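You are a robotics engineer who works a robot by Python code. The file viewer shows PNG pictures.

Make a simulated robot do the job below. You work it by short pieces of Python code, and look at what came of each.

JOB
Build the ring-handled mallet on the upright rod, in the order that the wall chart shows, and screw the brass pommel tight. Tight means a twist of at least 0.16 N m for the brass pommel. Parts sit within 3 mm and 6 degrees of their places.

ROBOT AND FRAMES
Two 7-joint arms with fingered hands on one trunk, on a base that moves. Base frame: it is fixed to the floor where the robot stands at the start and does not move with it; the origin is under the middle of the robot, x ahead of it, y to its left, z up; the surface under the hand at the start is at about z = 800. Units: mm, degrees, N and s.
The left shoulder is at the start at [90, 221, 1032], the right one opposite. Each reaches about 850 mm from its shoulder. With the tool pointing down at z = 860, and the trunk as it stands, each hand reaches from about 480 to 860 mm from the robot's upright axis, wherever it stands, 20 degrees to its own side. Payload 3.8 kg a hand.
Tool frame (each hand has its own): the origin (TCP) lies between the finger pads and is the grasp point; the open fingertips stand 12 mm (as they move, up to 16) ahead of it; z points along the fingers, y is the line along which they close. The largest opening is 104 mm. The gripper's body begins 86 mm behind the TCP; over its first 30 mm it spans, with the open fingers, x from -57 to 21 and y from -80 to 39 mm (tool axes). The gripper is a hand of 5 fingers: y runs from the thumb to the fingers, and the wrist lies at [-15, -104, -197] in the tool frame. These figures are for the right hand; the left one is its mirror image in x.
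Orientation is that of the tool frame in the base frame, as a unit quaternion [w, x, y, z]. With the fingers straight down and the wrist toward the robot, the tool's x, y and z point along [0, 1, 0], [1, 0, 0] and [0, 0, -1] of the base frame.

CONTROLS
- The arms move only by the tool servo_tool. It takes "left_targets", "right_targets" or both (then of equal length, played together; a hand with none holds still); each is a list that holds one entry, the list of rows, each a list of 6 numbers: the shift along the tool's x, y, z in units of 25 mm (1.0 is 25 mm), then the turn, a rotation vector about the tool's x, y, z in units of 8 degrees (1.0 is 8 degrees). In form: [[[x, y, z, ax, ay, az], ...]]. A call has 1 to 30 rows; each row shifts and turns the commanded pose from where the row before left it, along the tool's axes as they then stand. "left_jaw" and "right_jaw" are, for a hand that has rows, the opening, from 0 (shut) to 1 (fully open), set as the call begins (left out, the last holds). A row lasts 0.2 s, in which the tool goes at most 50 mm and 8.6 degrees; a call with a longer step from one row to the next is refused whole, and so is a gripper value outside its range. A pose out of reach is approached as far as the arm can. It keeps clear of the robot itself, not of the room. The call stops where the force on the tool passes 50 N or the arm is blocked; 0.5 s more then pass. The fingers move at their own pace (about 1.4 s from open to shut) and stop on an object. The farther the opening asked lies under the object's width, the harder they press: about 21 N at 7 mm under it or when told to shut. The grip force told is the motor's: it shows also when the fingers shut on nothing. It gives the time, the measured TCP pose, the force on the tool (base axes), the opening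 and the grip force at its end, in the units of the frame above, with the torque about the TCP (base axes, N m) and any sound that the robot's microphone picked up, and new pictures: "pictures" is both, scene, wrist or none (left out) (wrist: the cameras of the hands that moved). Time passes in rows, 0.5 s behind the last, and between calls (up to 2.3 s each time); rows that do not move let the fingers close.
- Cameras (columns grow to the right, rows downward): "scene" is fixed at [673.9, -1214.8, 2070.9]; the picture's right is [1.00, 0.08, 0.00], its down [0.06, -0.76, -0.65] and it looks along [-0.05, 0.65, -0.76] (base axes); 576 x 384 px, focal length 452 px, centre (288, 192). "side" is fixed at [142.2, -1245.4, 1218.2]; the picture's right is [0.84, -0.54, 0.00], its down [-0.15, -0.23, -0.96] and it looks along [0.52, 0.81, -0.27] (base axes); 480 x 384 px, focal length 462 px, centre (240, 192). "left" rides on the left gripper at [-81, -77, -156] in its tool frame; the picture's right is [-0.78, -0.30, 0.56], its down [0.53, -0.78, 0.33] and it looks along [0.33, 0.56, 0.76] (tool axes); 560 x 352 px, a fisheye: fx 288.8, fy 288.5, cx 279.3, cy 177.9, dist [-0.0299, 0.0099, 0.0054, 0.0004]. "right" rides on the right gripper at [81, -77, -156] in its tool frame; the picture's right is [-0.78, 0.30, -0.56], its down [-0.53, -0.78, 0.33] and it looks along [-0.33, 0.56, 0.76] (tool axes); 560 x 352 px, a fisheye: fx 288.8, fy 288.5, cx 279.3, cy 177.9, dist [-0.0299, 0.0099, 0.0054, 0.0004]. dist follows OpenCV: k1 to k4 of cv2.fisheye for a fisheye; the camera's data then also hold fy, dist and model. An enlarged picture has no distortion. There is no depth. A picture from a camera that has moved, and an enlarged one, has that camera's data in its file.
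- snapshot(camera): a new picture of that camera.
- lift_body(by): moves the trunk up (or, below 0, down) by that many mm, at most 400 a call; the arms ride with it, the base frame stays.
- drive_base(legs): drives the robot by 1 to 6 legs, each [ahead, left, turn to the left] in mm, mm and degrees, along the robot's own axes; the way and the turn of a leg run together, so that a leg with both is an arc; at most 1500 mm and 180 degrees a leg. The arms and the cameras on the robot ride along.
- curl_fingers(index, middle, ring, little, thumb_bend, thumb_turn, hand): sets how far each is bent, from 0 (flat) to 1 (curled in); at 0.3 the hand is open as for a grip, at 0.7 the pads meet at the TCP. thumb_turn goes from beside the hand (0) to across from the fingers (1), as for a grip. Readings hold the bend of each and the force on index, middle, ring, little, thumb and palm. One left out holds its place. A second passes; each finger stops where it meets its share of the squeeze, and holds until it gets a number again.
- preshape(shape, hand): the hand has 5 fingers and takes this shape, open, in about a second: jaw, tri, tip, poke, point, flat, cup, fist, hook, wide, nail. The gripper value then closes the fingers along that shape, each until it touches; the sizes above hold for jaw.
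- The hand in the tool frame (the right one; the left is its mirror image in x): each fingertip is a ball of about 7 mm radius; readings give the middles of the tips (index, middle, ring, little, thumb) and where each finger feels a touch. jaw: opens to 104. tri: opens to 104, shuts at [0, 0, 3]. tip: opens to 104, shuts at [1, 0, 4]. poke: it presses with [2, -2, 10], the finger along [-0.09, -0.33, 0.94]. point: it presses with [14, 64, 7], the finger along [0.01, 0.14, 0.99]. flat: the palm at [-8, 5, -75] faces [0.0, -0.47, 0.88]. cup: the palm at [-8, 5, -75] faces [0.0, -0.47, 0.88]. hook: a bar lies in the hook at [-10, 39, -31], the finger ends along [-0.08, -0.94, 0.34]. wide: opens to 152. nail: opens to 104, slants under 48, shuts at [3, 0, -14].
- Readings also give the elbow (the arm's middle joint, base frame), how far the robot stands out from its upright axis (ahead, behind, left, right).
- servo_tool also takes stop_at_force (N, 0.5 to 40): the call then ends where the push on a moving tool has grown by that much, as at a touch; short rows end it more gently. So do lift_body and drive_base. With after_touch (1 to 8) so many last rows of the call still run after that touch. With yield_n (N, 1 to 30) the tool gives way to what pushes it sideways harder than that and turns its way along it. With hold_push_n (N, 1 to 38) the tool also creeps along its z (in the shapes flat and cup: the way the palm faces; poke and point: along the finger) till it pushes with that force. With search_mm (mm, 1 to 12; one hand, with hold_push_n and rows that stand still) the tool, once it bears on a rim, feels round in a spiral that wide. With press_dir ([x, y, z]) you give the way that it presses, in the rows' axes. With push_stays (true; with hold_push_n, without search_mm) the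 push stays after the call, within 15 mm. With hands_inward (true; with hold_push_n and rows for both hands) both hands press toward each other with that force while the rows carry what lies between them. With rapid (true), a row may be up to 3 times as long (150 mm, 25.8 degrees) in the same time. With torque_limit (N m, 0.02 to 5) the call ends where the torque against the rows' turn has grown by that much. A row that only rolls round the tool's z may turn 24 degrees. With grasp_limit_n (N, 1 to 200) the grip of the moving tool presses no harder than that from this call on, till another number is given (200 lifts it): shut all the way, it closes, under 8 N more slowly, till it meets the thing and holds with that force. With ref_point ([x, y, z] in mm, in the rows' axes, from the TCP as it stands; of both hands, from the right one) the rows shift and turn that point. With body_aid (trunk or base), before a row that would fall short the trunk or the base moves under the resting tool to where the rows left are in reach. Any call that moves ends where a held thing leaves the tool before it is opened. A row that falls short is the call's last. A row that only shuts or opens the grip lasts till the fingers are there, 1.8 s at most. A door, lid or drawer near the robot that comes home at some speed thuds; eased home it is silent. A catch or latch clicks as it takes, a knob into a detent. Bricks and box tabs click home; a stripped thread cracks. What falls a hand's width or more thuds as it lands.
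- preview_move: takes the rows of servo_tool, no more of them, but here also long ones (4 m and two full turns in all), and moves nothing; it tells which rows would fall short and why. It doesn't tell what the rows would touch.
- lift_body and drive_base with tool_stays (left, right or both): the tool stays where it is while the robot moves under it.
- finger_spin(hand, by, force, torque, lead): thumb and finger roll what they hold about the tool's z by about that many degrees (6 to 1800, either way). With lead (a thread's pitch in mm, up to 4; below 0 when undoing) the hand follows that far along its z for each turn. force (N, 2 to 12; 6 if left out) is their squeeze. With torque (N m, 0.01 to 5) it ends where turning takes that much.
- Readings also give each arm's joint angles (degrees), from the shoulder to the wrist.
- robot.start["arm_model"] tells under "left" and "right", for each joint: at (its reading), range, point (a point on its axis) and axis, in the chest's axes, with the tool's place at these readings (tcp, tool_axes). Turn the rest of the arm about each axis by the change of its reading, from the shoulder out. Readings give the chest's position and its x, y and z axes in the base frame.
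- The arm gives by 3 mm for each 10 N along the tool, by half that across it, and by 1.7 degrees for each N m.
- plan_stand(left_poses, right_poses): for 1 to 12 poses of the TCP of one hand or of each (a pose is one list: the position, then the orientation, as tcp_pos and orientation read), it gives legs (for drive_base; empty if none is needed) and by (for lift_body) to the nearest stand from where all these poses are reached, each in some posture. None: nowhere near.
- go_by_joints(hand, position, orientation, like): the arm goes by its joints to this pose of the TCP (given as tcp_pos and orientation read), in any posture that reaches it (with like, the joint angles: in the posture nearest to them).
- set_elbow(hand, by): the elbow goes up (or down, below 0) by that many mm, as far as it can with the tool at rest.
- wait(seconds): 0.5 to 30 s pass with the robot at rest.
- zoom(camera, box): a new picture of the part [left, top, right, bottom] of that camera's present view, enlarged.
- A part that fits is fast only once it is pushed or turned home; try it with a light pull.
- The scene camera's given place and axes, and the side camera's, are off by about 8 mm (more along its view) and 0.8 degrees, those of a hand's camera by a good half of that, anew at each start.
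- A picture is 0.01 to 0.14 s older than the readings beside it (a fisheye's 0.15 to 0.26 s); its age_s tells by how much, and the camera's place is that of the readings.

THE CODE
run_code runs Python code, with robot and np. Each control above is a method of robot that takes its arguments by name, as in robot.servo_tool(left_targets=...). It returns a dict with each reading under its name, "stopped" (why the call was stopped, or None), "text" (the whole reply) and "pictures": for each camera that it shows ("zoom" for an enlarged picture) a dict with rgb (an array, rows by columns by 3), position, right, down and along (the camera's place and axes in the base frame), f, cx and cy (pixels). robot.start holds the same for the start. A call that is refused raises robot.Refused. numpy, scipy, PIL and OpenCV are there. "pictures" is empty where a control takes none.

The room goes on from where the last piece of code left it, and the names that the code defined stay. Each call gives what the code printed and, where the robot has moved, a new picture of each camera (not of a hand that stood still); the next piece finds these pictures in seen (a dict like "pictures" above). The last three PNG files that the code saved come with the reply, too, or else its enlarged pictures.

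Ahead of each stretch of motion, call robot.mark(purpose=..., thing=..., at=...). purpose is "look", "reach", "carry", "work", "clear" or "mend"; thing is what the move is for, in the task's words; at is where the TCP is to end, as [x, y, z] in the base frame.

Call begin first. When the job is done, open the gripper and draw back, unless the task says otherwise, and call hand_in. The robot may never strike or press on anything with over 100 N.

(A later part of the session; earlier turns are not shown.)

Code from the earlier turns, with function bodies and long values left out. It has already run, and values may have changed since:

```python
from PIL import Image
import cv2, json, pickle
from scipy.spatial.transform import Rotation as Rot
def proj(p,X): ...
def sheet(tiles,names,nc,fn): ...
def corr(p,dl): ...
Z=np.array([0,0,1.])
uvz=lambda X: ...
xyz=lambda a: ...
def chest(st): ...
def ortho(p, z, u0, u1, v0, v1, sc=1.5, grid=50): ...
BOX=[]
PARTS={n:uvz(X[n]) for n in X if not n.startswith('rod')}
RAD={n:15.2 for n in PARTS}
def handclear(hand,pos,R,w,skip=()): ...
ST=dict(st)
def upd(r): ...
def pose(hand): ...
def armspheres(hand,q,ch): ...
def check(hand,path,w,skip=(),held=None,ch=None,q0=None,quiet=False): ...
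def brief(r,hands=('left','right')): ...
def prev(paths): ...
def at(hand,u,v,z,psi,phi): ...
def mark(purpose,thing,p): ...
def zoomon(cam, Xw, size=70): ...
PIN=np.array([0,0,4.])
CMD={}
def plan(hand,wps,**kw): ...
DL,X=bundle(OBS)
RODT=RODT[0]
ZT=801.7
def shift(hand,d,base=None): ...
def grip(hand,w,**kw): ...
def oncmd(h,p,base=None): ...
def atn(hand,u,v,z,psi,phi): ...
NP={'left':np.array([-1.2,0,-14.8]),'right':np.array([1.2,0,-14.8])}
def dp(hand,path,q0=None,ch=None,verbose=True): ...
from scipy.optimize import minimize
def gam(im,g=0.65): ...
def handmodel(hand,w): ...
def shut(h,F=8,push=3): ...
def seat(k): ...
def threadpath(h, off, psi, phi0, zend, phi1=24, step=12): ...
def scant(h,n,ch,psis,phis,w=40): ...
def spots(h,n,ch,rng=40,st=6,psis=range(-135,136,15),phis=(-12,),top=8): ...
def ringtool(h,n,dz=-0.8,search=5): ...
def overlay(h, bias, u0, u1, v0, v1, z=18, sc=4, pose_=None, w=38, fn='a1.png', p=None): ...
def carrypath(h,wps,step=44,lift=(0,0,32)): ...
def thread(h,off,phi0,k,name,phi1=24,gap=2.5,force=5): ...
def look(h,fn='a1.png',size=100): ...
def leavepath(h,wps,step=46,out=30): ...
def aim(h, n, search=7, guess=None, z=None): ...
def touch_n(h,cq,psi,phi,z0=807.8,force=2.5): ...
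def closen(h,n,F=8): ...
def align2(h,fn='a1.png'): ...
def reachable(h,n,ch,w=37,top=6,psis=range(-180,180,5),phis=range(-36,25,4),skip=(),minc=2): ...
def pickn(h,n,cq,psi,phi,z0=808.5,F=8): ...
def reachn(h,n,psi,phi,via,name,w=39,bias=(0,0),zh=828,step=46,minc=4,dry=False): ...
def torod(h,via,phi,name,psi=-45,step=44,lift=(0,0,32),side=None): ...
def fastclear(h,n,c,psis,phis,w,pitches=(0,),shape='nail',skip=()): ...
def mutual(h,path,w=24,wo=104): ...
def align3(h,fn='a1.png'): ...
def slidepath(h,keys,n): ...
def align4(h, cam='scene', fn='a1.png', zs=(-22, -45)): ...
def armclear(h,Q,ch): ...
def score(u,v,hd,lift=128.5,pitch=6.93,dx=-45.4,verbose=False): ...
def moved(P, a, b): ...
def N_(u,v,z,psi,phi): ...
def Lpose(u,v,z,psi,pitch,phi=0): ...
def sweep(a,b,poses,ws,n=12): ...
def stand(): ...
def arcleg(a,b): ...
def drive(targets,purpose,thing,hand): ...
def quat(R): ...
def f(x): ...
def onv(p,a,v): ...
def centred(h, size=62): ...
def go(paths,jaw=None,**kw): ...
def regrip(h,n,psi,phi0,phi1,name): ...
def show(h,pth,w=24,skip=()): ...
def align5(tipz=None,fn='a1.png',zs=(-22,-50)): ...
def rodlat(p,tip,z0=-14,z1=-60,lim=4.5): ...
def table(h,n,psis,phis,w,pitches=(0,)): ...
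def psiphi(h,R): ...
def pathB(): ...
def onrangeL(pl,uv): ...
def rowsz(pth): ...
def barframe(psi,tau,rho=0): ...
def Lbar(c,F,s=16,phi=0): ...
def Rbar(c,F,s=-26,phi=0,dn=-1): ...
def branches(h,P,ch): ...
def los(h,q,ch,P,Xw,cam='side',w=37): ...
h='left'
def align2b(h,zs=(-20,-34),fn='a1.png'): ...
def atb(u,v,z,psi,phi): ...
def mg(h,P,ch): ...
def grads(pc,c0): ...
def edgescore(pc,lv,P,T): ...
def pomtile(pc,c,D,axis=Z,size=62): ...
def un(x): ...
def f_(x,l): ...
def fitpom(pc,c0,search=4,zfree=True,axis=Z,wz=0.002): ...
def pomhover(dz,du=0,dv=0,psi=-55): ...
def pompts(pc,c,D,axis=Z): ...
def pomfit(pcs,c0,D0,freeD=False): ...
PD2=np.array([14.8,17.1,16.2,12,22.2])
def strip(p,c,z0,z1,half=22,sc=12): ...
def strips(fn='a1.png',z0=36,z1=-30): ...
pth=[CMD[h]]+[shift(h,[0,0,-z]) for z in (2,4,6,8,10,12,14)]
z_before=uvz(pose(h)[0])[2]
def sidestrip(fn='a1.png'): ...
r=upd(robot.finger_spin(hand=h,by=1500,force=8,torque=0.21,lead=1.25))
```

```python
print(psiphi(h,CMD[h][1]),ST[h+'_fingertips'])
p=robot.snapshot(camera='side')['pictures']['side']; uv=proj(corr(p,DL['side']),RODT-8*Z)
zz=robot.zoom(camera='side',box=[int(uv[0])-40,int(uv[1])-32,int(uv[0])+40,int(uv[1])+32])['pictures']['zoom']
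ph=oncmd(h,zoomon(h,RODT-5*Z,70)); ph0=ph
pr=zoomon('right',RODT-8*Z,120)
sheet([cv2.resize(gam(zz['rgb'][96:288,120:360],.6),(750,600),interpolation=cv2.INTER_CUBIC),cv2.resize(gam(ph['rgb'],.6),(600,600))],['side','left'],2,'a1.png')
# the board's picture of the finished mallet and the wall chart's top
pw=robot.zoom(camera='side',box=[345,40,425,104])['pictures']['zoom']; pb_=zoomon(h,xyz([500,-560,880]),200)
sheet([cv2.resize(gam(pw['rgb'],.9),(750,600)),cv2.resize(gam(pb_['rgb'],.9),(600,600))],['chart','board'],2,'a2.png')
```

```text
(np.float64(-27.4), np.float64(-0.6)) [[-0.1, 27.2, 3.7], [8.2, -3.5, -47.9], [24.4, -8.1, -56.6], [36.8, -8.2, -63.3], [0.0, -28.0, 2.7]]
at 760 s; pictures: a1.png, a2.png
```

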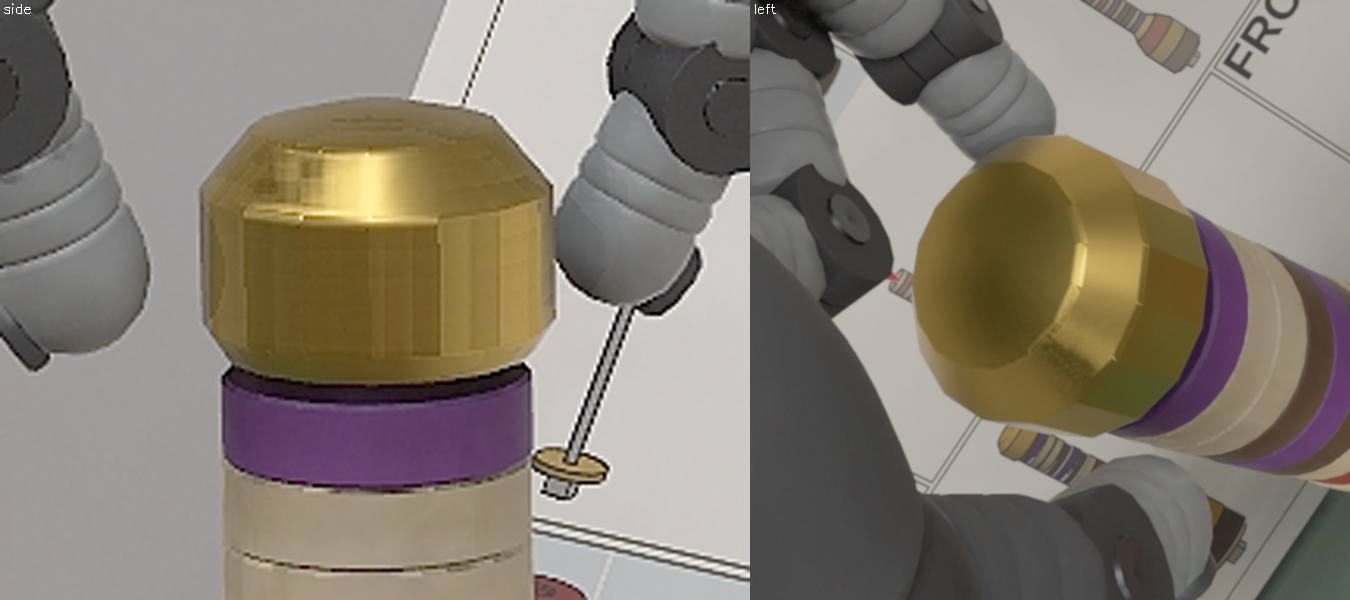

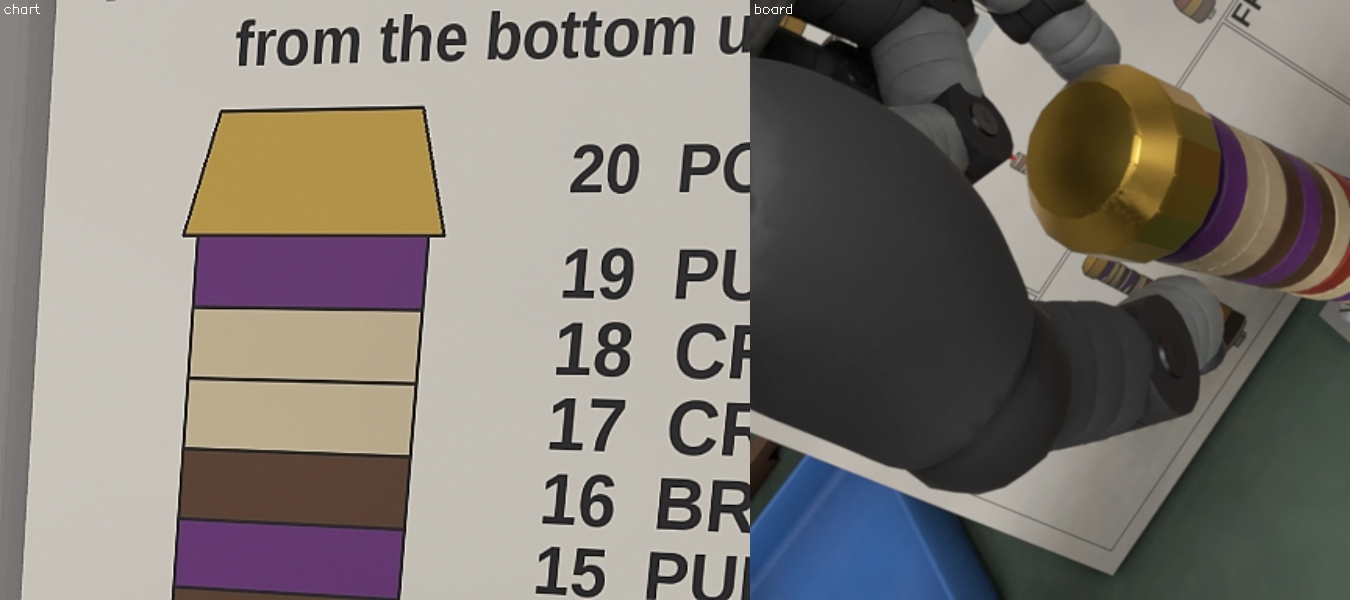

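```python
c0=RODT+xyz([-3.5,-1,-9.8])
g=grads(ph,c0); f=lambda x,l:-edgescore(ph,g[l],*pompts(ph,c0+xyz([x[0],x[1],0]),PD2))
x=np.array(min(([a,b_] for a in np.arange(-5,5.1,.5) for b_ in np.arange(-5,5.1,.5)),key=lambda t:f(t,0)),float)
for l in (1,2): x=minimize(f,x,args=(l,),method='Nelder-Mead',options=dict(initial_simplex=np.vstack([x,x+np.eye(2)*.5]))).x
c=c0+xyz([x[0],x[1],0]); print(uvz(c),f(x,2),'in tool',CMD[h][1].T@(c-CMD[h][0]))
ps=corr(zoomon('side',RODT,60),DL['side']); pc=corr(zoomon('scene',RODT,60),DL['scene'])
tiles=[pomtile(ph,c,PD2,Z,75)]
tp,Rp=CMD[h]
for p_ in (ps,pc):
    im=gam(p_['rgb'],.8).copy()
    for k in (0,4):
        a=proj(p_,tp+Rp@np.array(ST[h+'_fingertips'][k])); rr=np.linalg.norm(proj(p_,tp+7*p_['right'])-proj(p_,tp)); cv2.circle(im,(int(a[0]),int(a[1])),int(rr),(0,255,255),1)
    tiles.append(cv2.resize(im,(int(450*im.shape[1]/im.shape[0]),450)))
sheet(tiles,['left','side','scene'],3,'a1.png')
```

```text
[ 386.9 -642.5 1033.2] -0.6160305632950904 in tool [-1.2  1.6 10.1]
at 760 s; pictures: a1.png
```

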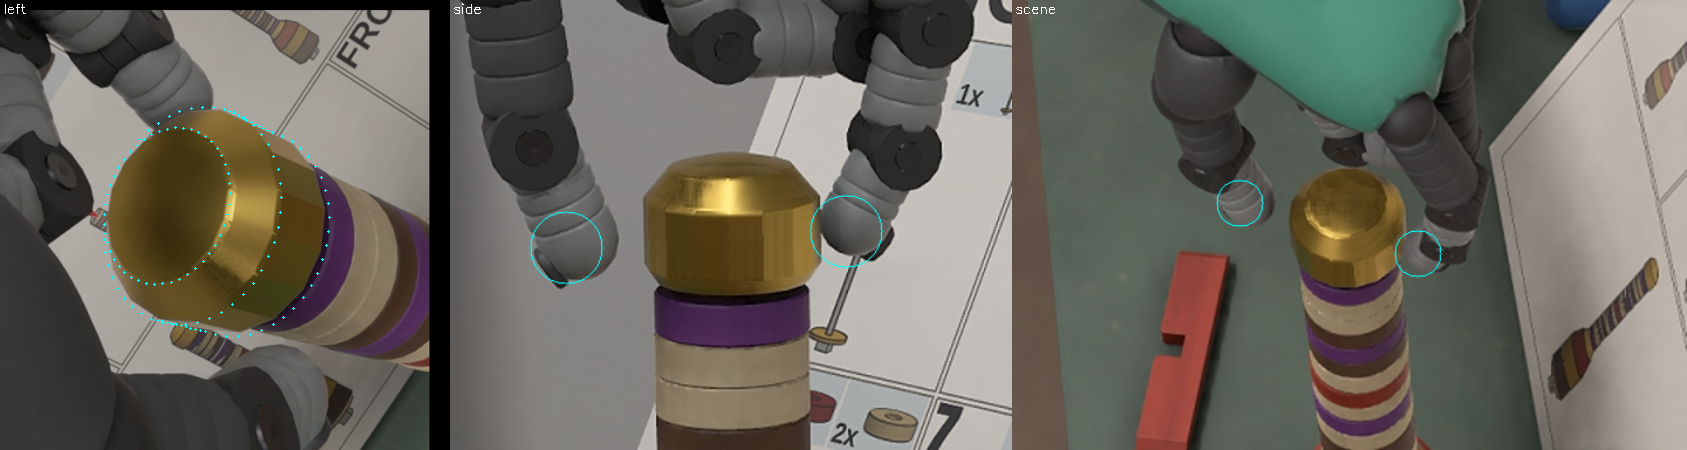

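```python
p0,R_=CMD[h]; P1=(p0+R_@np.array([-0.7,2.0,0.8]),R_); mark('work','brass pommel',P1[0])
r=go({h:[CMD[h],P1,P1,P1,P1]},{h:0},grasp_limit_n=20); print(r.get(h+'_touch'))
def facet(): return strip(corr(zoomon('side',RODT,60),DL['side']),RODT,20,-20,half=22)[0]
f0=facet(); T0=np.array(ST[h+'_wrist_torque']); psi0=psiphi(h,pose(h)[1])
r=upd(robot.servo_tool(left_targets=[[[0,0,0,0,0,1.5/8]]*14],torque_limit=0.2)); brief(r,(h,)); print(r.get(h+'_touch'),r[h+'_fingertips'][0],r[h+'_fingertips'][4],psi0,psiphi(h,pose(h)[1]))
print([l for l in r['text'].split('\n') if not l.startswith(('left_','right_'))])
f1=facet(); CMD[h]=pose(h)
sheet([f0,f1],['before','after'],1,'a1.png')
```

```text
t 760.8 stopped None []
left pinch uvz [ 389.4 -643.3 1038.8] F [0.0, 0.6, -1.1] T [0.01, -0.05, 0.01] w 28.8 gf 20.7 ff [18.0, 0.0, 0.0, 0.0, 17.8, 0.0] q [91.0, 6.0, -72.0, 81.0, 50.0, -86.0, 57.0] elbow [ 258.8 -268.8 1155.6]
  err left [ 2.  -1.   0.3] [0.0, 0.0, 0.0]
[[-0.9, 17.0, 3.6], None, None, None, [-0.3, -15.2, 2.0]]
t 763.6 stopped stopped in row 6 (left hand): the torque grew by the amount asked; the commanded pose is now the measured one []
left pinch uvz [ 389.7 -643.3 1038.9] F [-0.5, 1.2, 0.2] T [0.03, -0.03, 0.17] w 26.9 gf 19.9 ff [19.7, 0.0, 0.0, 0.0, 19.6, 0.1] q [90.0, 7.0, -72.0, 82.0, 52.0, -83.0, 50.0] elbow [ 259.4 -261.2 1150.8]
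[[-0.7, 17.0, 4.3], None, None, None, [-1.8, -15.5, 1.1]] [-0.1, 20.4, 3.2] [-2.8, -19.3, 2.1] (np.float64(-27.4), np.float64(-0.6)) (np.float64(-34.3), np.float64(-0.5))
['time: 763.6', "left joints allow a turn about the tool's z of: [90.0, -70.0]", 'trunk travel left (down, up): [-249.0, 208.0]', 'robot x, y, heading: [-18.1, -414.5, -0.2]', 'stands out: [602.0, 391.0, 335.0, 508.0]', 'chest position: [-17.6, -414.5, 1176.7]', 'chest axes: [[0.9934, -0.0056, -0.1142], [0.0056, 1.0, 0.0001], [0.1142, -0.0008, 0.9935]]', 'stopped in row 6 (left hand): the torque grew by the amount asked; the commanded pose is now the measured one']
at 764 s; pictures: scene, left, side, a1.png
```

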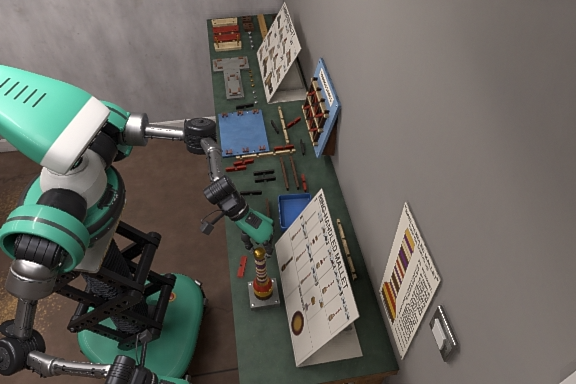

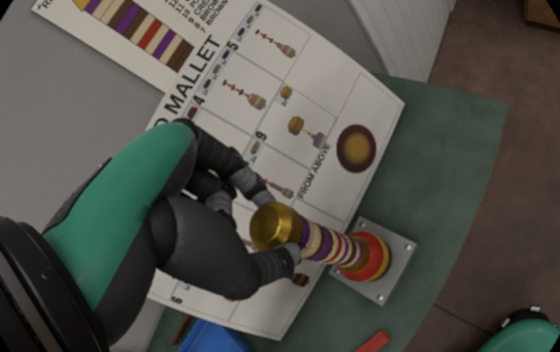

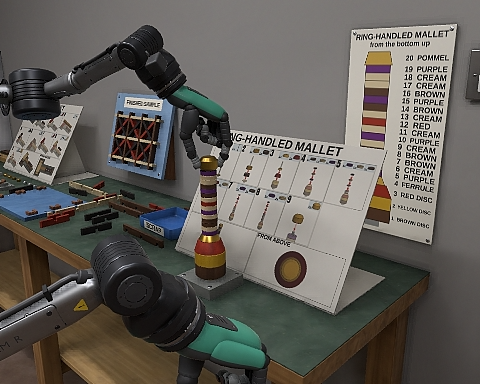

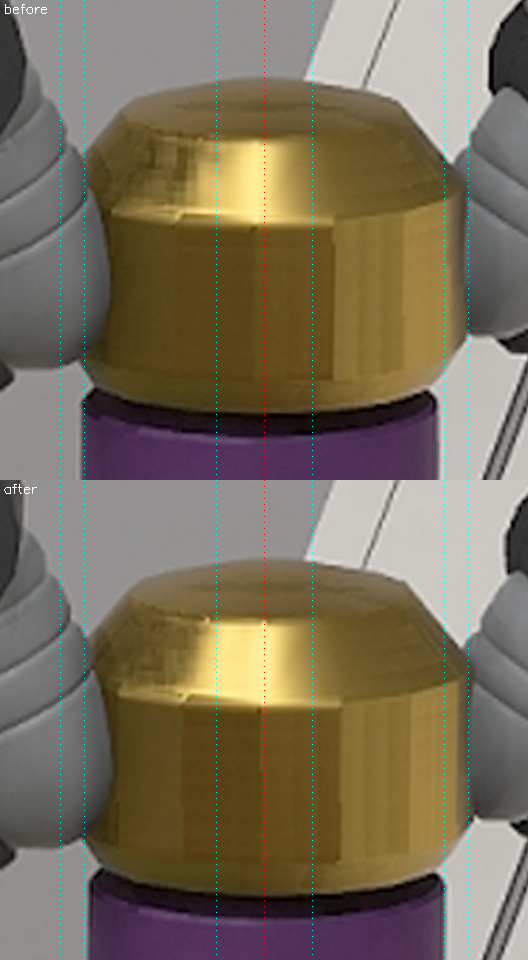

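```python
Ts=[]
for i in range(6):
    r=upd(robot.wait(seconds=0.5)); Ts.append(r['left_wrist_torque']+r['left_contact_force'])
print(np.array(Ts)); print(np.mean(Ts,0), r['left_finger forces'], r['left_fingertips'][0],r['left_fingertips'][4])
```

```text
[[ 0.   0.   0.2  0.7  0.6  0.3]
 [ 0.  -0.   0.2 -0.2  1.2  1.1]
 [ 0.   0.   0.2 -1.2 -0.1  0.3]
 [-0.  -0.   0.2  0.   0.5 -0.1]
 [ 0.   0.   0.3 -0.9  0.9  1. ]
 [ 0.  -0.   0.3 -0.7  0.1  1.9]]
[ 0.  -0.   0.2 -0.4  0.5  0.8] [19.9, 0.0, 0.1, 0.0, 20.6, 0.0] [0.1, 20.8, 3.8] [-1.6, -18.1, 2.5]
at 767 s; pictures: scene, side
```

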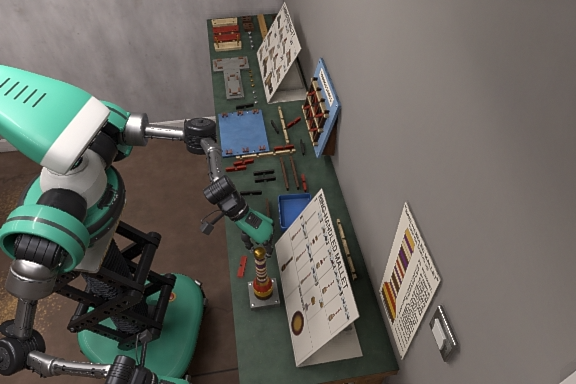

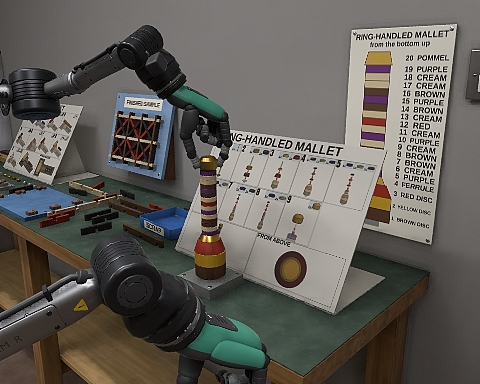

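```python
print([t[2] for t in Ts], round(float(np.mean([t[2] for t in Ts])),3))
f2=facet(); sheet([f0,f2],['before','now'],1,'a1.png')
```

```text
[0.18, 0.21, 0.23, 0.21, 0.28, 0.29] 0.233
at 767 s; pictures: a1.png
```

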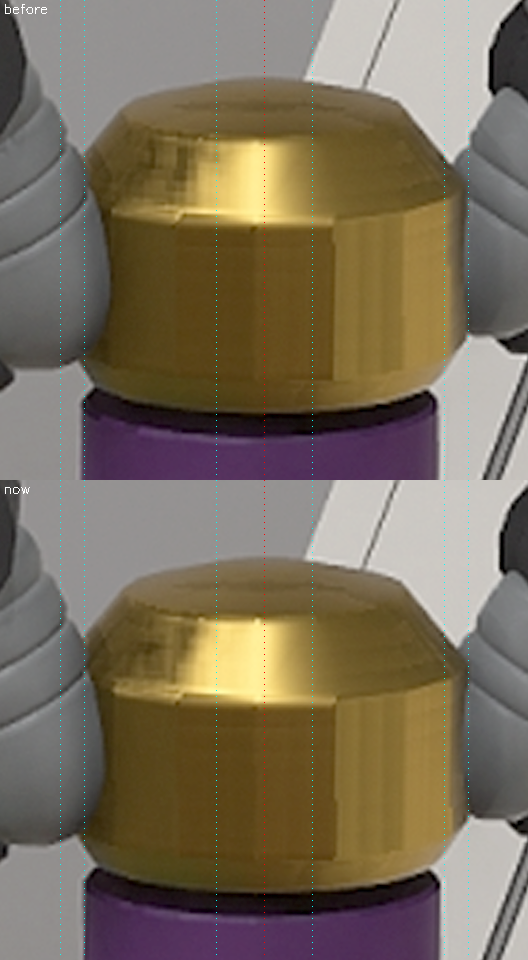

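```python
mark('clear','brass pommel',pose(h)[0]); r=grip(h,52); print([l for l in r['text'].split('\n') if not l.startswith(('left_','right_'))])
CMD[h]=pose(h); PARTS['stack']=np.array([390.8,-642.3,1055.]); RAD['stack']=17.5
f2=facet(); sheet([f0,f2],['before','now'],1,'a1.png')
print([(b[0],np.round(b[1]).tolist(),np.round(b[3]).tolist()) for b in BOX if b[0] in('bar17','head','rod','base','plate','bar14','tray','table')], [b[0] for b in BOX])
```

```text
t 768.4 stopped None []
left pinch uvz [ 388.6 -642.6 1039.9] F [0.0, 1.1, -0.2] T [0.0, 0.04, -0.02] w 52.3 gf 0.2 ff [0.0, 0.1, 0.0, 0.0, 0.0, 0.0] q [90.0, 7.0, -71.0, 82.0, 52.0, -83.0, 49.0] elbow [ 259.4 -261.2 1150.8]
['time: 768.4', "left joints allow a turn about the tool's z of: [90.0, -70.0]", 'trunk travel left (down, up): [-249.0, 208.0]', 'robot x, y, heading: [-18.0, -414.5, -0.2]', 'stands out: [606.0, 391.0, 335.0, 508.0]', 'chest position: [-17.4, -414.5, 1176.7]', 'chest axes: [[0.9934, -0.0055, -0.1143], [0.0056, 1.0, 0.0001], [0.1143, -0.0008, 0.9934]]']
[('bar14', [448.0, -343.0, 811.0], [83.0, 4.0, 9.0]), ('bar17', [335.0, -526.0, 806.0], [41.0, 9.0, 4.0]), ('tray', [552.0, -341.0, 818.0], [68.0, 81.0, 18.0]), ('rod', [391.0, -642.0, 932.0], [4.0, 4.0, 112.0]), ('table', [514.0, 110.0, 780.0], [222.0, 1039.0, 22.0]), ('head', [391.0, -642.0, 849.0], [30.0, 30.0, 48.0])] ['bar0', 'bar1', 'bar2', 'bar3', 'bar4', 'bar5', 'bar6', 'bar7', 'bar8', 'bar9', 'bar10', 'bar11', 'bar12', 'bar13', 'bar14', 'bar15', 'bar16', 'bar17', 'bar18', 'wall', 'tray', 'jig', 'jigblk', 'jigblk2', 'rodbase', 'board', 'foot', 'board2', 'foot2', 'sample', 'lattice', 'sampleleg', 'switch', 'strut-794', 'strut-542', 'rod', 'table', 'head', 'chart', 'doorframe', 'strutfill', 'strutfill2']
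at 768 s; pictures: scene, left, side, a1.png
```

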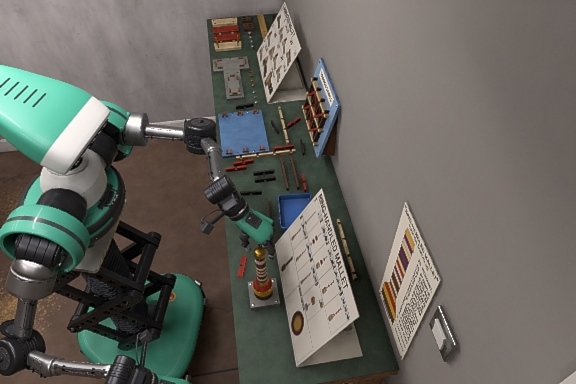

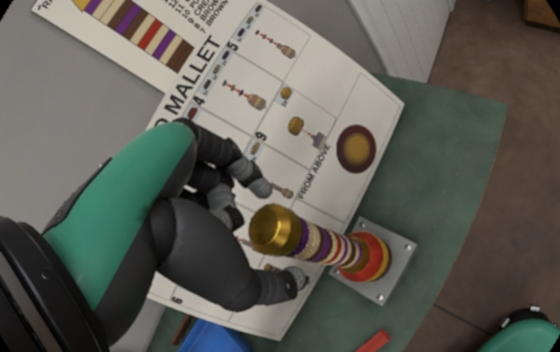

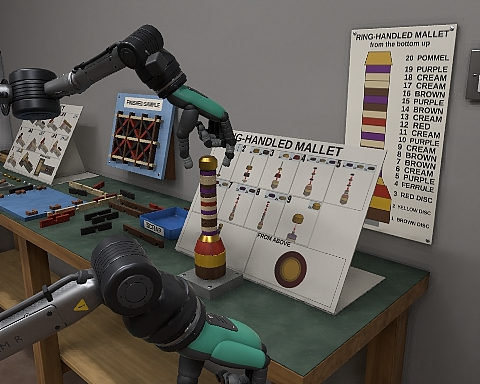

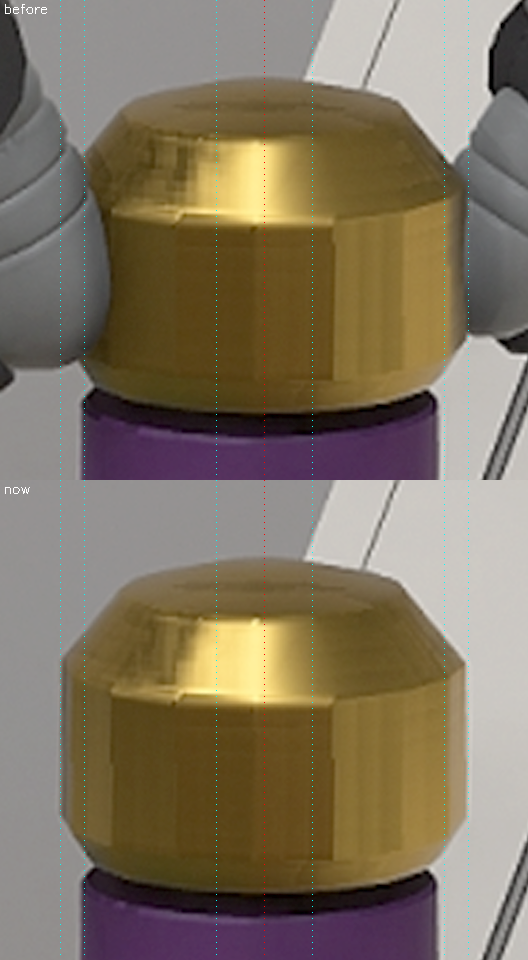

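```python
SC_=stand(); ch=chest(ST); print(SC_,uvz(ch[0]))
def Pick(hh,c,F,s,phi=0):
    R=np.stack([F[:,0],F[:,1],-F[:,2]],1)@Rot.from_euler('y',phi if hh=='right' else -phi,degrees=True).as_matrix(); return c+s*F[:,0]+3*F[:,2]-R@NP[hh],R
def Take(hh,c,F,s,phi=0,dn=-1.5):
    R=np.stack([F[:,0],F[:,2],F[:,1]],1)@Rot.from_euler('y',phi if hh=='right' else -phi,degrees=True).as_matrix(); return c+s*F[:,0]+dn*F[:,1]-R@PIN,R
def hh_clear(Pa,ha,wa,Pb,hb,wb):
    Sa,ta=handmodel(ha,wa); Sb,tb=handmodel(hb,wb); A=Pa[0]+Sa[:,:3]@Pa[1].T; B_=Pb[0]+Sb[:,:3]@Pb[1].T
    D=np.linalg.norm(A[:,None]-B_[None],axis=2)-Sa[:,3][:,None]-Sb[:,3][None]; i,j=np.unravel_index(D.argmin(),D.shape); return round(float(D[i,j]),1),str(ta[i]),str(tb[j])
c0=xyz([335.1,-525.7,805.7]); F0=barframe(-16,0); c1=xyz([345.5,-531,810.7]); F1=barframe(-10.4,90)
print('right picks, left places')
for s in (-12,-16,-20):
    for phi in (0,-6): print(' pick',s,phi,handclear('right',*Pick('right',c0,F0,s,phi),30,('bar17','table')),mg('right',Pick('right',c0,F0,s,phi),ch))
for s in (22,26):
    for phi in (0,10): print(' place',s,phi,handclear('left',*Take('left',c1,F1,s,phi),24,('bar17',)),mg('left',Take('left',c1,F1,s,phi),ch),'hands',hh_clear(Pick('right',c0,F0,-16),'right',30,Take('left',c0,F0,s,phi),'left',30))
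out=[]
for u in (340,380,420,460):
  for v in (-540,-490,-440,-390):
    for z in (880,930,980):
      for psi in (-35,-16,0):
        for tau in (30,45,60):
            c=xyz([u,v,z]); F=barframe(psi,tau); PR=Pick('right',c,F,-16); PL=Take('left',c,F,24,5)
            a,b=mg('right',PR,ch),mg('left',PL,ch)
            if a is None or b is None: continue
            wl=uvz(PL[0]+PL[1]@np.array([15,-104,-197])); d=np.hypot(wl[0]-SC_[0],wl[1]-SC_[1])
            cl=min(handclear('right',*PR,24,('bar17',))[0],handclear('left',*PL,30,('bar17',))[0])
            out.append((min(a,b),a,b,int(d),cl,u,v,z,psi,tau))
good=[o for o in out if o[3]>300 and o[4]>25]; good.sort(key=lambda o:-min(o[0],30)+0.04*np.linalg.norm(np.array(o[5:8])-[340,-528,810])); print(len(out),len(good)); [print(o) for o in good[:12]];
```

```text
(-119.12992774487616, -397.4195645857166, -14.399999999999999) [-118.5 -397.6 1176.7]
right picks, left places
 pick -12 0 (10.6, 'curl', 'rodbase') 36
 pick -12 -6 (15.9, 'curl', 'rodbase') 37
 pick -16 0 (10.4, 'curl', 'rodbase') 36
 pick -16 -6 (15.1, 'curl', 'rodbase') 37
 pick -20 0 (8.3, 'curl', 'rodbase') 36
 pick -20 -6 (11.7, 'curl', 'rodbase') 37
 place 22 0 (20.5, 'idx', 'table') 38 hands (5.3, 'thumb', 'idx')
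 place 22 10 (20.9, 'idx', 'table') 35 hands (12.7, 'thumb', 'idx')
 place 26 0 (20.5, 'idx', 'table') 38 hands (9.2, 'thumb', 'idx')
 place 26 10 (20.9, 'idx', 'table') 34 hands (16.6, 'thumb', 'idx')
281 105
(32, 37, 32, 356, 37.2, 380, -490, 880, -35, 30)
(29, 31, 29, 371, 56.5, 380, -440, 880, -35, 30)
(36, 36, 40, 325, 25.7, 420, -540, 930, 0, 30)
(30, 32, 30, 395, 41.2, 420, -490, 930, -35, 30)
(29, 29, 32, 315, 26.1, 420, -490, 930, 0, 30)
(26, 40, 26, 317, 41.7, 340, -490, 880, -35, 30)
(34, 35, 34, 325, 28.7, 420, -540, 980, 0, 30)
(28, 31, 28, 338, 35.7, 420, -490, 930, -16, 30)
(30, 30, 36, 428, 30.7, 460, -540, 980, -35, 30)
(26, 30, 26, 306, 47.1, 380, -440, 880, -16, 30)
(23, 29, 23, 308, 35.2, 380, -490, 880, -16, 45)
(25, 26, 25, 402, 33.3, 420, -490, 930, -35, 45)
at 768 s; pictures: none, as the robot has not moved
```

```python
cH=xyz([385,-490,895]); FH=barframe(-30,33)
PRH=Pick('right',cH,FH,-16); PLH=Take('left',cH,FH,25,6)
print(mg('right',PRH,ch),mg('left',PLH,ch),handclear('right',*PRH,24,('bar17',)),handclear('left',*PLH,30,('bar17',)),hh_clear(PRH,'right',18,PLH,'left',30))
PLW=(PLH[0]-45*PLH[1][:,2]+95*FH[:,0]+10*Z,PLH[1]); print('wait',uvz(PLW[0]),mg('left',PLW,ch),handclear('left',*PLW,30))
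PRP=Pick('right',c0,F0,-14,-3); PRh=(PRP[0]+22*Z,PRP[1]); print(hh_clear(PRh,'right',30,PLW,'left',30),hh_clear(PRP,'right',30,PLW,'left',30))
wL=[(CMD['left'][0]+xyz([10,18,26]),CMD['left'][1]),at('left',400,-520,1070,-32,0),(xyz([410,-400,985]),Take('left',cH,barframe(-30,62),25,4)[1]),PLW]
wR=[atn('right',215,-760,875,-8,0),atn('right',285,-590,880,-14,-2),(PRh[0]+xyz([-6,-4,22]),PRh[1]),PRh]
n=16; pL=plan('left',wL,n=n,blend=15); pR=plan('right',wR,n=n,blend=15)
print(rowsz(pL),rowsz(pR)); rl=check('left',pL,45); QL=dp('left',pL); rr=check('right',pR,30,skip=('bar17',)); QR=dp('right',pR)
def both_clear(pL,QL,pR,QR,wl,wr):
    out=[]
    for (a,b,ql,qr) in zip(pL[1:],pR[1:],QL,QR):
        Sa,_=handmodel('left',wl); Sb,_=handmodel('right',wr); A=np.vstack([np.c_[a[0]+Sa[:,:3]@a[1].T,Sa[:,3]],armspheres('left',ql,ch)]); B_=np.vstack([np.c_[b[0]+Sb[:,:3]@b[1].T,Sb[:,3]],armspheres('right',qr,ch)])
        out.append(int((np.linalg.norm(A[:,None,:3]-B_[None,:,:3],axis=2)-A[:,3][:,None]-B_[:,3][None]).min()))
    return out
print(both_clear(pL,QL,pR,QR,45,30)); print([handclear('left',p,R,45)[0] for p,R in pL]); print([handclear('right',p,R,30,('bar17',))[0] for p,R in pR]); r=prev({'left':pL,'right':pR})
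```

```text
36 27 (38.3, 'palm', 'stack') (73.4, 'thumb', 'table') (12.7, 'thumb', 'idx')
wait [ 411.1 -360.6  932.4] 20 (93.2, 'tip', 'bar14')
(77.3, 'cam', 'cam') (75.4, 'cam', 'cam')
(np.float64(30.897603654970812), np.float64(5.829736791336073)) (np.float64(31.848661853545078), np.float64(1.4708855699750099))
left 16 rows {'hand': ((2.5, 'tip', 'stack'), 1), 'arm': (128, 'table', 16), 'margin': [31, 30, 28, 27, 27, 31, 27, 20, 15, 12, 11, 11, 13, 16, 18, 20], 'q': [19.0, 70.0, -50.0, 124.0, -69.0, -36.0, 127.0]}
cost 3034 max step 12 min margin 11 min|q6| 5 end [-11, 33, -7, 124, -2, -5, 34]
right 16 rows {'hand': ((17.8, 'idx', 'head'), 13), 'arm': (157, 'stack', 16), 'margin': [22, 19, 16, 14, 12, 11, 10, 10, 11, 12, 15, 18, 20, 21, 24, 25], 'q': [19.0, 2.0, -35.0, 108.0, -15.0, -89.0, 33.0]}
cost 1345 max step 7 min margin 10 min|q6| 73 end [13, -6, -29, 108, -22, -86, 25]
[270, 273, 268, 263, 257, 234, 207, 180, 155, 134, 106, 82, 71, 69, 74, 77]
[3.0, 2.6, 11.2, 27.8, 53.7, 81.7, 99.0, 99.0, 99.0, 99.0, 99.0, 99.0, 99.0, 99.0, 99.0, 92.5, 89.0]
[99.0, 99.0, 99.0, 98.5, 91.0, 85.0, 80.7, 77.1, 74.2, 56.3, 42.2, 30.4, 19.7, 23.6, 23.7, 22.7, 21.3]
preview: every row is in reach
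left fingertips at the last pose, as now bent (base frame): [[507.0, -255.0, 958.0], [451.0, -224.0, 954.0], [449.0, -207.0, 956.0], [448.0, -193.0, 957.0], [471.0, -245.0, 902.0]]
right fingertips at the last pose, as now bent (base frame): [[479.0, -441.0, 828.0], [449.0, -448.0, 863.0], [446.0, -465.0, 872.0], [444.0, -475.0, 879.0], [426.0, -439.0, 830.0]]
at 768 s; pictures: scene, side
```

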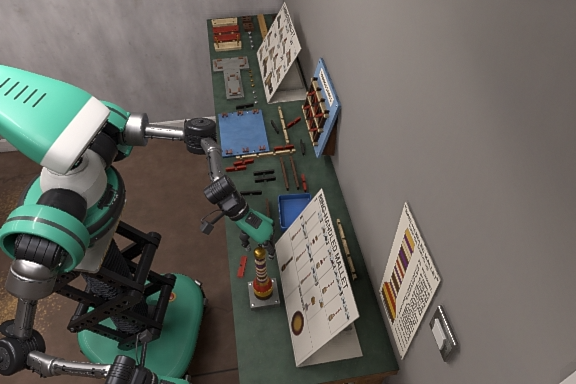

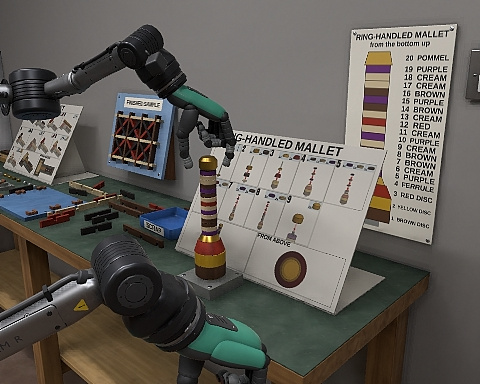

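```python
PLW=(PLH[0]-30*PLH[1][:,2]+90*FH[:,0]+20*Z,Take('left',cH,barframe(-30,45),25,6)[1]); print(uvz(PLW[0]),hh_clear(PRh,'right',30,PLW,'left',52),hh_clear(PRP,'right',30,PLW,'left',52))
wL=[(CMD['left'][0]+xyz([8,14,28]),CMD['left'][1]),at('left',410,-520,1070,-32,0),PLW]
pL=plan('left',wL,n=n,blend=15); QL=dp('left',pL); rl=check('left',pL,52); print(both_clear(pL,QL,pR,QR,52,30),rowsz(pL))
pR2=plan('right',[(PRP[0]+25*Z,PRP[1]),PRH],start=PRP,step=30); print(len(pR2),[hh_clear(P,'right',18,PLW,'left',52)[0] for P in pR2],[handclear('right',*P,18,('bar17',))[0] for P in pR2]); QR2=dp('right',pR2,q0=QR[-1])
PLpre=(PLH[0]-28*PLH[1][:,2]+8*FH[:,0],PLH[1])
pL2=plan('left',[PLpre,PLH],start=PLW,step=30); print(len(pL2),[hh_clear(PRH,'right',18,P,'left',30)[0] for P in pL2]); QL2=dp('left',pL2,q0=QL[-1]); check('left',pL2,30,q0=rl['q'])
PLP=Take('left',c1,F1,25,6); pL3=plan('left',[(PLP[0]+xyz([8,10,45]),Take('left',c1,barframe(-14,80),25,6)[1]),(PLP[0]+8*Z,PLP[1])],start=PLH,step=35); QL3=dp('left',pL3,q0=QL2[-1]); print([handclear('left',*P,10,('bar17',)) for P in pL3])
r=prev({'left':pL+pL2[1:]+pL3[1:]} if len(pL+pL2[1:]+pL3[1:])<=31 else {'left':pL[::2]+pL2[1:]+pL3[1:]})
r=prev({'right':pR[::2]+[PRP]+pR2[1:]})
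```

```text
[ 418.6 -372.5  934.2] (55.0, 'cam', 'cam') (61.3, 'cam', 'cam')
cost 2134 max step 11 min margin 14 min|q6| 24 end [-3, 37, -10, 127, 13, -25, 26]
left 16 rows {'hand': ((6.0, 'tip', 'stack'), 1), 'arm': (170, 'table', 16), 'margin': [30, 30, 29, 28, 27, 27, 31, 30, 25, 20, 17, 14, 14, 14, 16, 17], 'q': [16.0, 65.0, -37.0, 127.0, -26.0, -28.0, 88.0]}
[268, 269, 264, 258, 251, 242, 213, 181, 148, 116, 85, 56, 42, 41, 49, 55] (np.float64(26.711169850858933), np.float64(5.039974664348747))
10 [61.3, 57.8, 59.5, 63.8, 51.6, 45.3, 47.8, 56.4, 64.7, 68.5] [2.8, 14.7, 19.8, 18.6, 20.7, 24.5, 29.2, 34.6, 37.3, 38.3]
cost 1882 max step 10 min margin 10 min|q6| 87 end [67, 9, -58, 75, 50, -103, 67]
7 [69.9, 68.5, 70.0, 49.7, 28.4, 16.4, 12.7]
cost 596 max step 8 min margin 17 min|q6| 6 end [-6, 13, -18, 116, -10, -7, 21]
left 6 rows {'hand': ((72.0, 'tip', 'bar17'), 6), 'arm': (105, 'table', 6), 'margin': [17, 17, 19, 22, 26, 27], 'q': [9.0, 38.0, -40.0, 116.0, -65.0, -26.0, 97.0]}
cost 954 max step 9 min margin 13 min|q6| 11 end [13, -9, -25, 109, -18, -82, 27]
[(79.2, 'thumb', 'table'), (78.4, 'thumb', 'table'), (77.0, 'thumb', 'table'), (75.3, 'thumb', 'table'), (73.7, 'thumb', 'table'), (72.0, 'thumb', 'table'), (70.2, 'thumb', 'table'), (68.3, 'thumb', 'table'), (65.4, 'thumb', 'table'), (52.5, 'thumb', 'table'), (36.3, 'idx', 'table'), (28.8, 'idx', 'table')]
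preview: every row is in reach
left fingertips at the last pose, as now bent (base frame): [[496.0, -403.0, 820.0], [458.0, -392.0, 871.0], [455.0, -375.0, 877.0], [452.0, -363.0, 882.0], [429.0, -408.0, 821.0]]
preview: every row is in reach
right fingertips at the last pose, as now bent (base frame): [[511.0, -401.0, 881.0], [501.0, -409.0, 926.0], [499.0, -425.0, 934.0], [498.0, -437.0, 940.0], [469.0, -389.0, 911.0]]
at 768 s; pictures: scene, side
```

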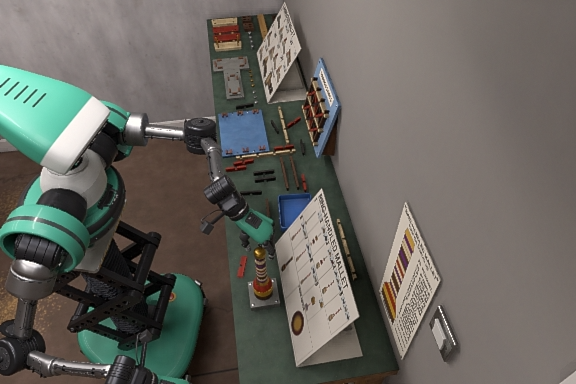

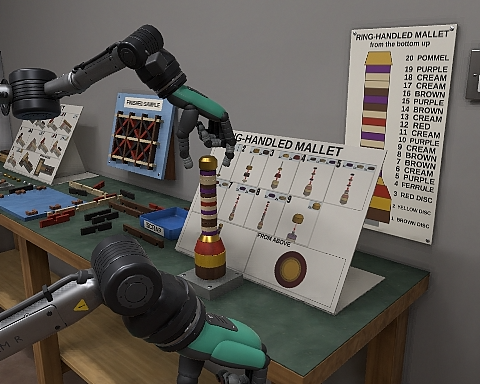

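```python
r=prev({'left':pL,'right':pR}); assert 'every row' in r['text']
mark('mend','red bar',pR[-1][0]); r=go({'left':pL,'right':pR},{'right':29}); assert r['stopped'] is None
h='right'; p=oncmd(h,zoomon(h,c0,125)); print(uvz(p['position']))
im=ortho(p,ZT+8,300,370,-580,-470,8,0); im=gam(im,.8).copy()
f=lambda u,v:(int((-470-v)*8),int((370-u)*8))
cor=[(337.5,-487.5),(354.3,-491.8),(332.6,-564.2),(316.1,-559.2)]
for a,b in zip(cor,cor[1:]+cor[:1]): cv2.line(im,f(*a),f(*b),(0,255,255),1)
npu=uvz(CMD[h][0]+CMD[h][1]@NP[h]); cv2.circle(im,f(*npu[:2]),4,(255,0,255),-1); print(npu)
Image.fromarray(im).save('a1.png')
```

```text
preview: every row is in reach
left fingertips at the last pose, as now bent (base frame): [[522.0, -267.0, 954.0], [466.0, -236.0, 964.0], [465.0, -218.0, 967.0], [464.0, -205.0, 969.0], [476.0, -253.0, 908.0]]
right fingertips at the last pose, as now bent (base frame): [[479.0, -441.0, 828.0], [449.0, -448.0, 863.0], [446.0, -465.0, 872.0], [444.0, -475.0, 879.0], [426.0, -439.0, 830.0]]
t 772.1 stopped None []
left pinch uvz [ 421.7 -375.1  930.6] F [-0.4, -0.8, 0.0] T [0.0, 0.0, 0.0] w 52.3 gf 0.0 ff [0.0, 0.1, 0.0, 0.0, 0.1, 0.0] q [34.0, 72.0, -57.0, 127.0, -34.0, -32.0, 103.0] elbow [ 107.    48.8 1075.4]
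right pinch uvz [ 331.3 -540.5  812.1] F [-0.2, 0.0, 0.9] T [-0.01, -0.04, -0.02] w 28.5 gf 0.1 ff [0.0, 0.0, 0.0, 0.0, 0.0, 0.0] q [27.0, 12.0, -44.0, 108.0, -6.0, -91.0, 45.0] elbow [ -28.9 -685.9  909. ]
  err left [ 0.8 -0.8 -0.8] [0.02, 0.04, -0.24]
  err right [ 0.3  1.5 -0.2] [-0.29, -0.14, -0.06]
[ 282.4 -436.2  971.3]
[ 331.2 -539.2  830.7]
at 772 s; pictures: scene, right, left, side, a1.png
```

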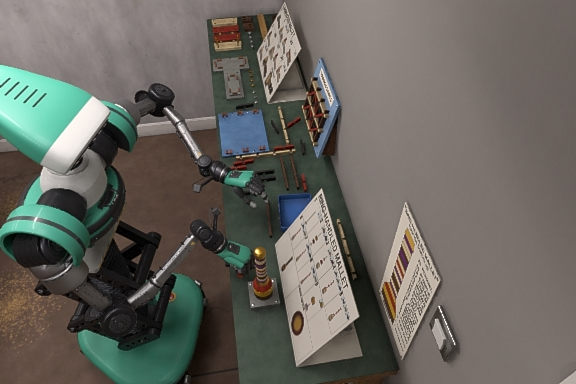

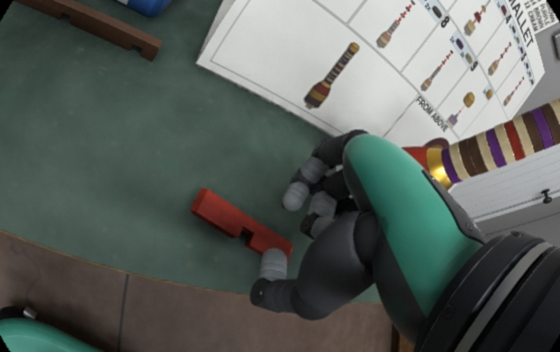

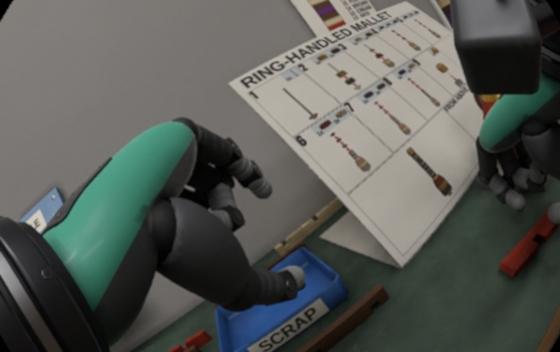

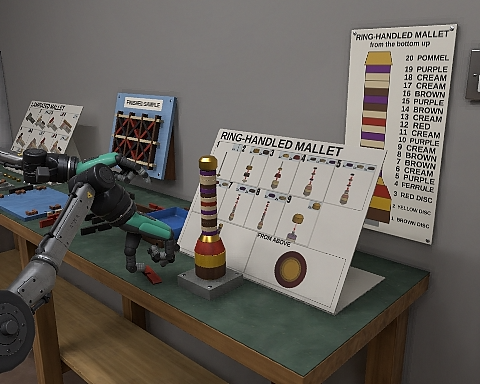

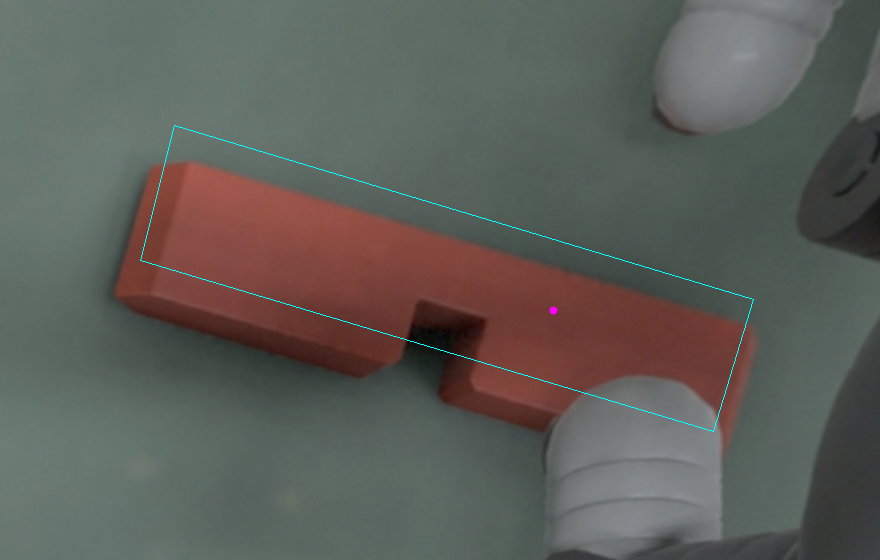

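```python
c0R=c0-3.8*F0[:,1]-1.5*F0[:,0]; PRP=Pick('right',c0R,F0,-15,-3); cq=uvz(PRP[0]+PRP[1]@NP[h])[:2]; print(cq)
mark('mend','red bar',PRP[0]); r=touch_n(h,cq,-16,-3,808.3); tch=r.get(h+'_touch') or [None]*5; zc=uvz(CMD[h][0]+CMD[h][1]@NP[h])[2]
assert r['stopped'] is not None and abs(zc-808.3)<4 and all(t is None for t in tch[1:4]), 'touch not as expected'
r=shut(h,8,3)
if min(r[h+'_finger forces'][0],r[h+'_finger forces'][4])<4: r=shut(h,8,3)
p=oncmd(h,zoomon(h,c0R,125)); im=gam(ortho(p,zc-0.5,300,370,-580,-470,8,0),.8).copy()
npu=uvz(CMD[h][0]+CMD[h][1]@NP[h]); cv2.circle(im,f(*npu[:2]),4,(255,0,255),-1); Image.fromarray(im).save('a1.png'); print(npu)
```

```text
[ 326.9 -540.5]
t 774.2 stopped stopped in row 7 (right hand): the force on the tool changed by as much as was asked; the commanded pose now lies on the row's line, as far along as the tool got []
right pinch uvz [ 327.7 -542.2  789.1] F [0.0, 0.3, -0.4] T [0.01, -0.01, -0.01] w 29.5 gf 0.1 ff [0.0, 0.0, 0.0, 0.0, 0.1, 0.1] q [24.0, 13.0, -44.0, 107.0, -7.0, -88.0, 46.0] elbow [ -40.  -688.8  904.8]
  err right [1.  1.2 5.7] [-0.23, -0.24, -0.06]
NP cmd [ 326.9 -540.5  807.5] None
t 776.2 stopped None []
right pinch uvz [ 326.2 -542.5  790.2] F [-0.6, -1.5, 3.0] T [0.02, -0.03, 0.02] w 14.1 gf 7.7 ff [8.9, 0.0, 0.0, 0.0, 8.0, 0.0] q [24.0, 13.0, -45.0, 107.0, -7.0, -87.0, 46.0] elbow [ -41.5 -692.3  902.4]
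moved [-1.5 -0.3  1.1] [3.3, 13.4, -13.4] [3.1, -16.2, -15.1] [[1.7, 9.0, -10.7], None, None, None, [1.5, -9.5, -11.9]]
[ 326.9 -540.5  807.5]
at 776 s; pictures: scene, right, side, a1.png
```

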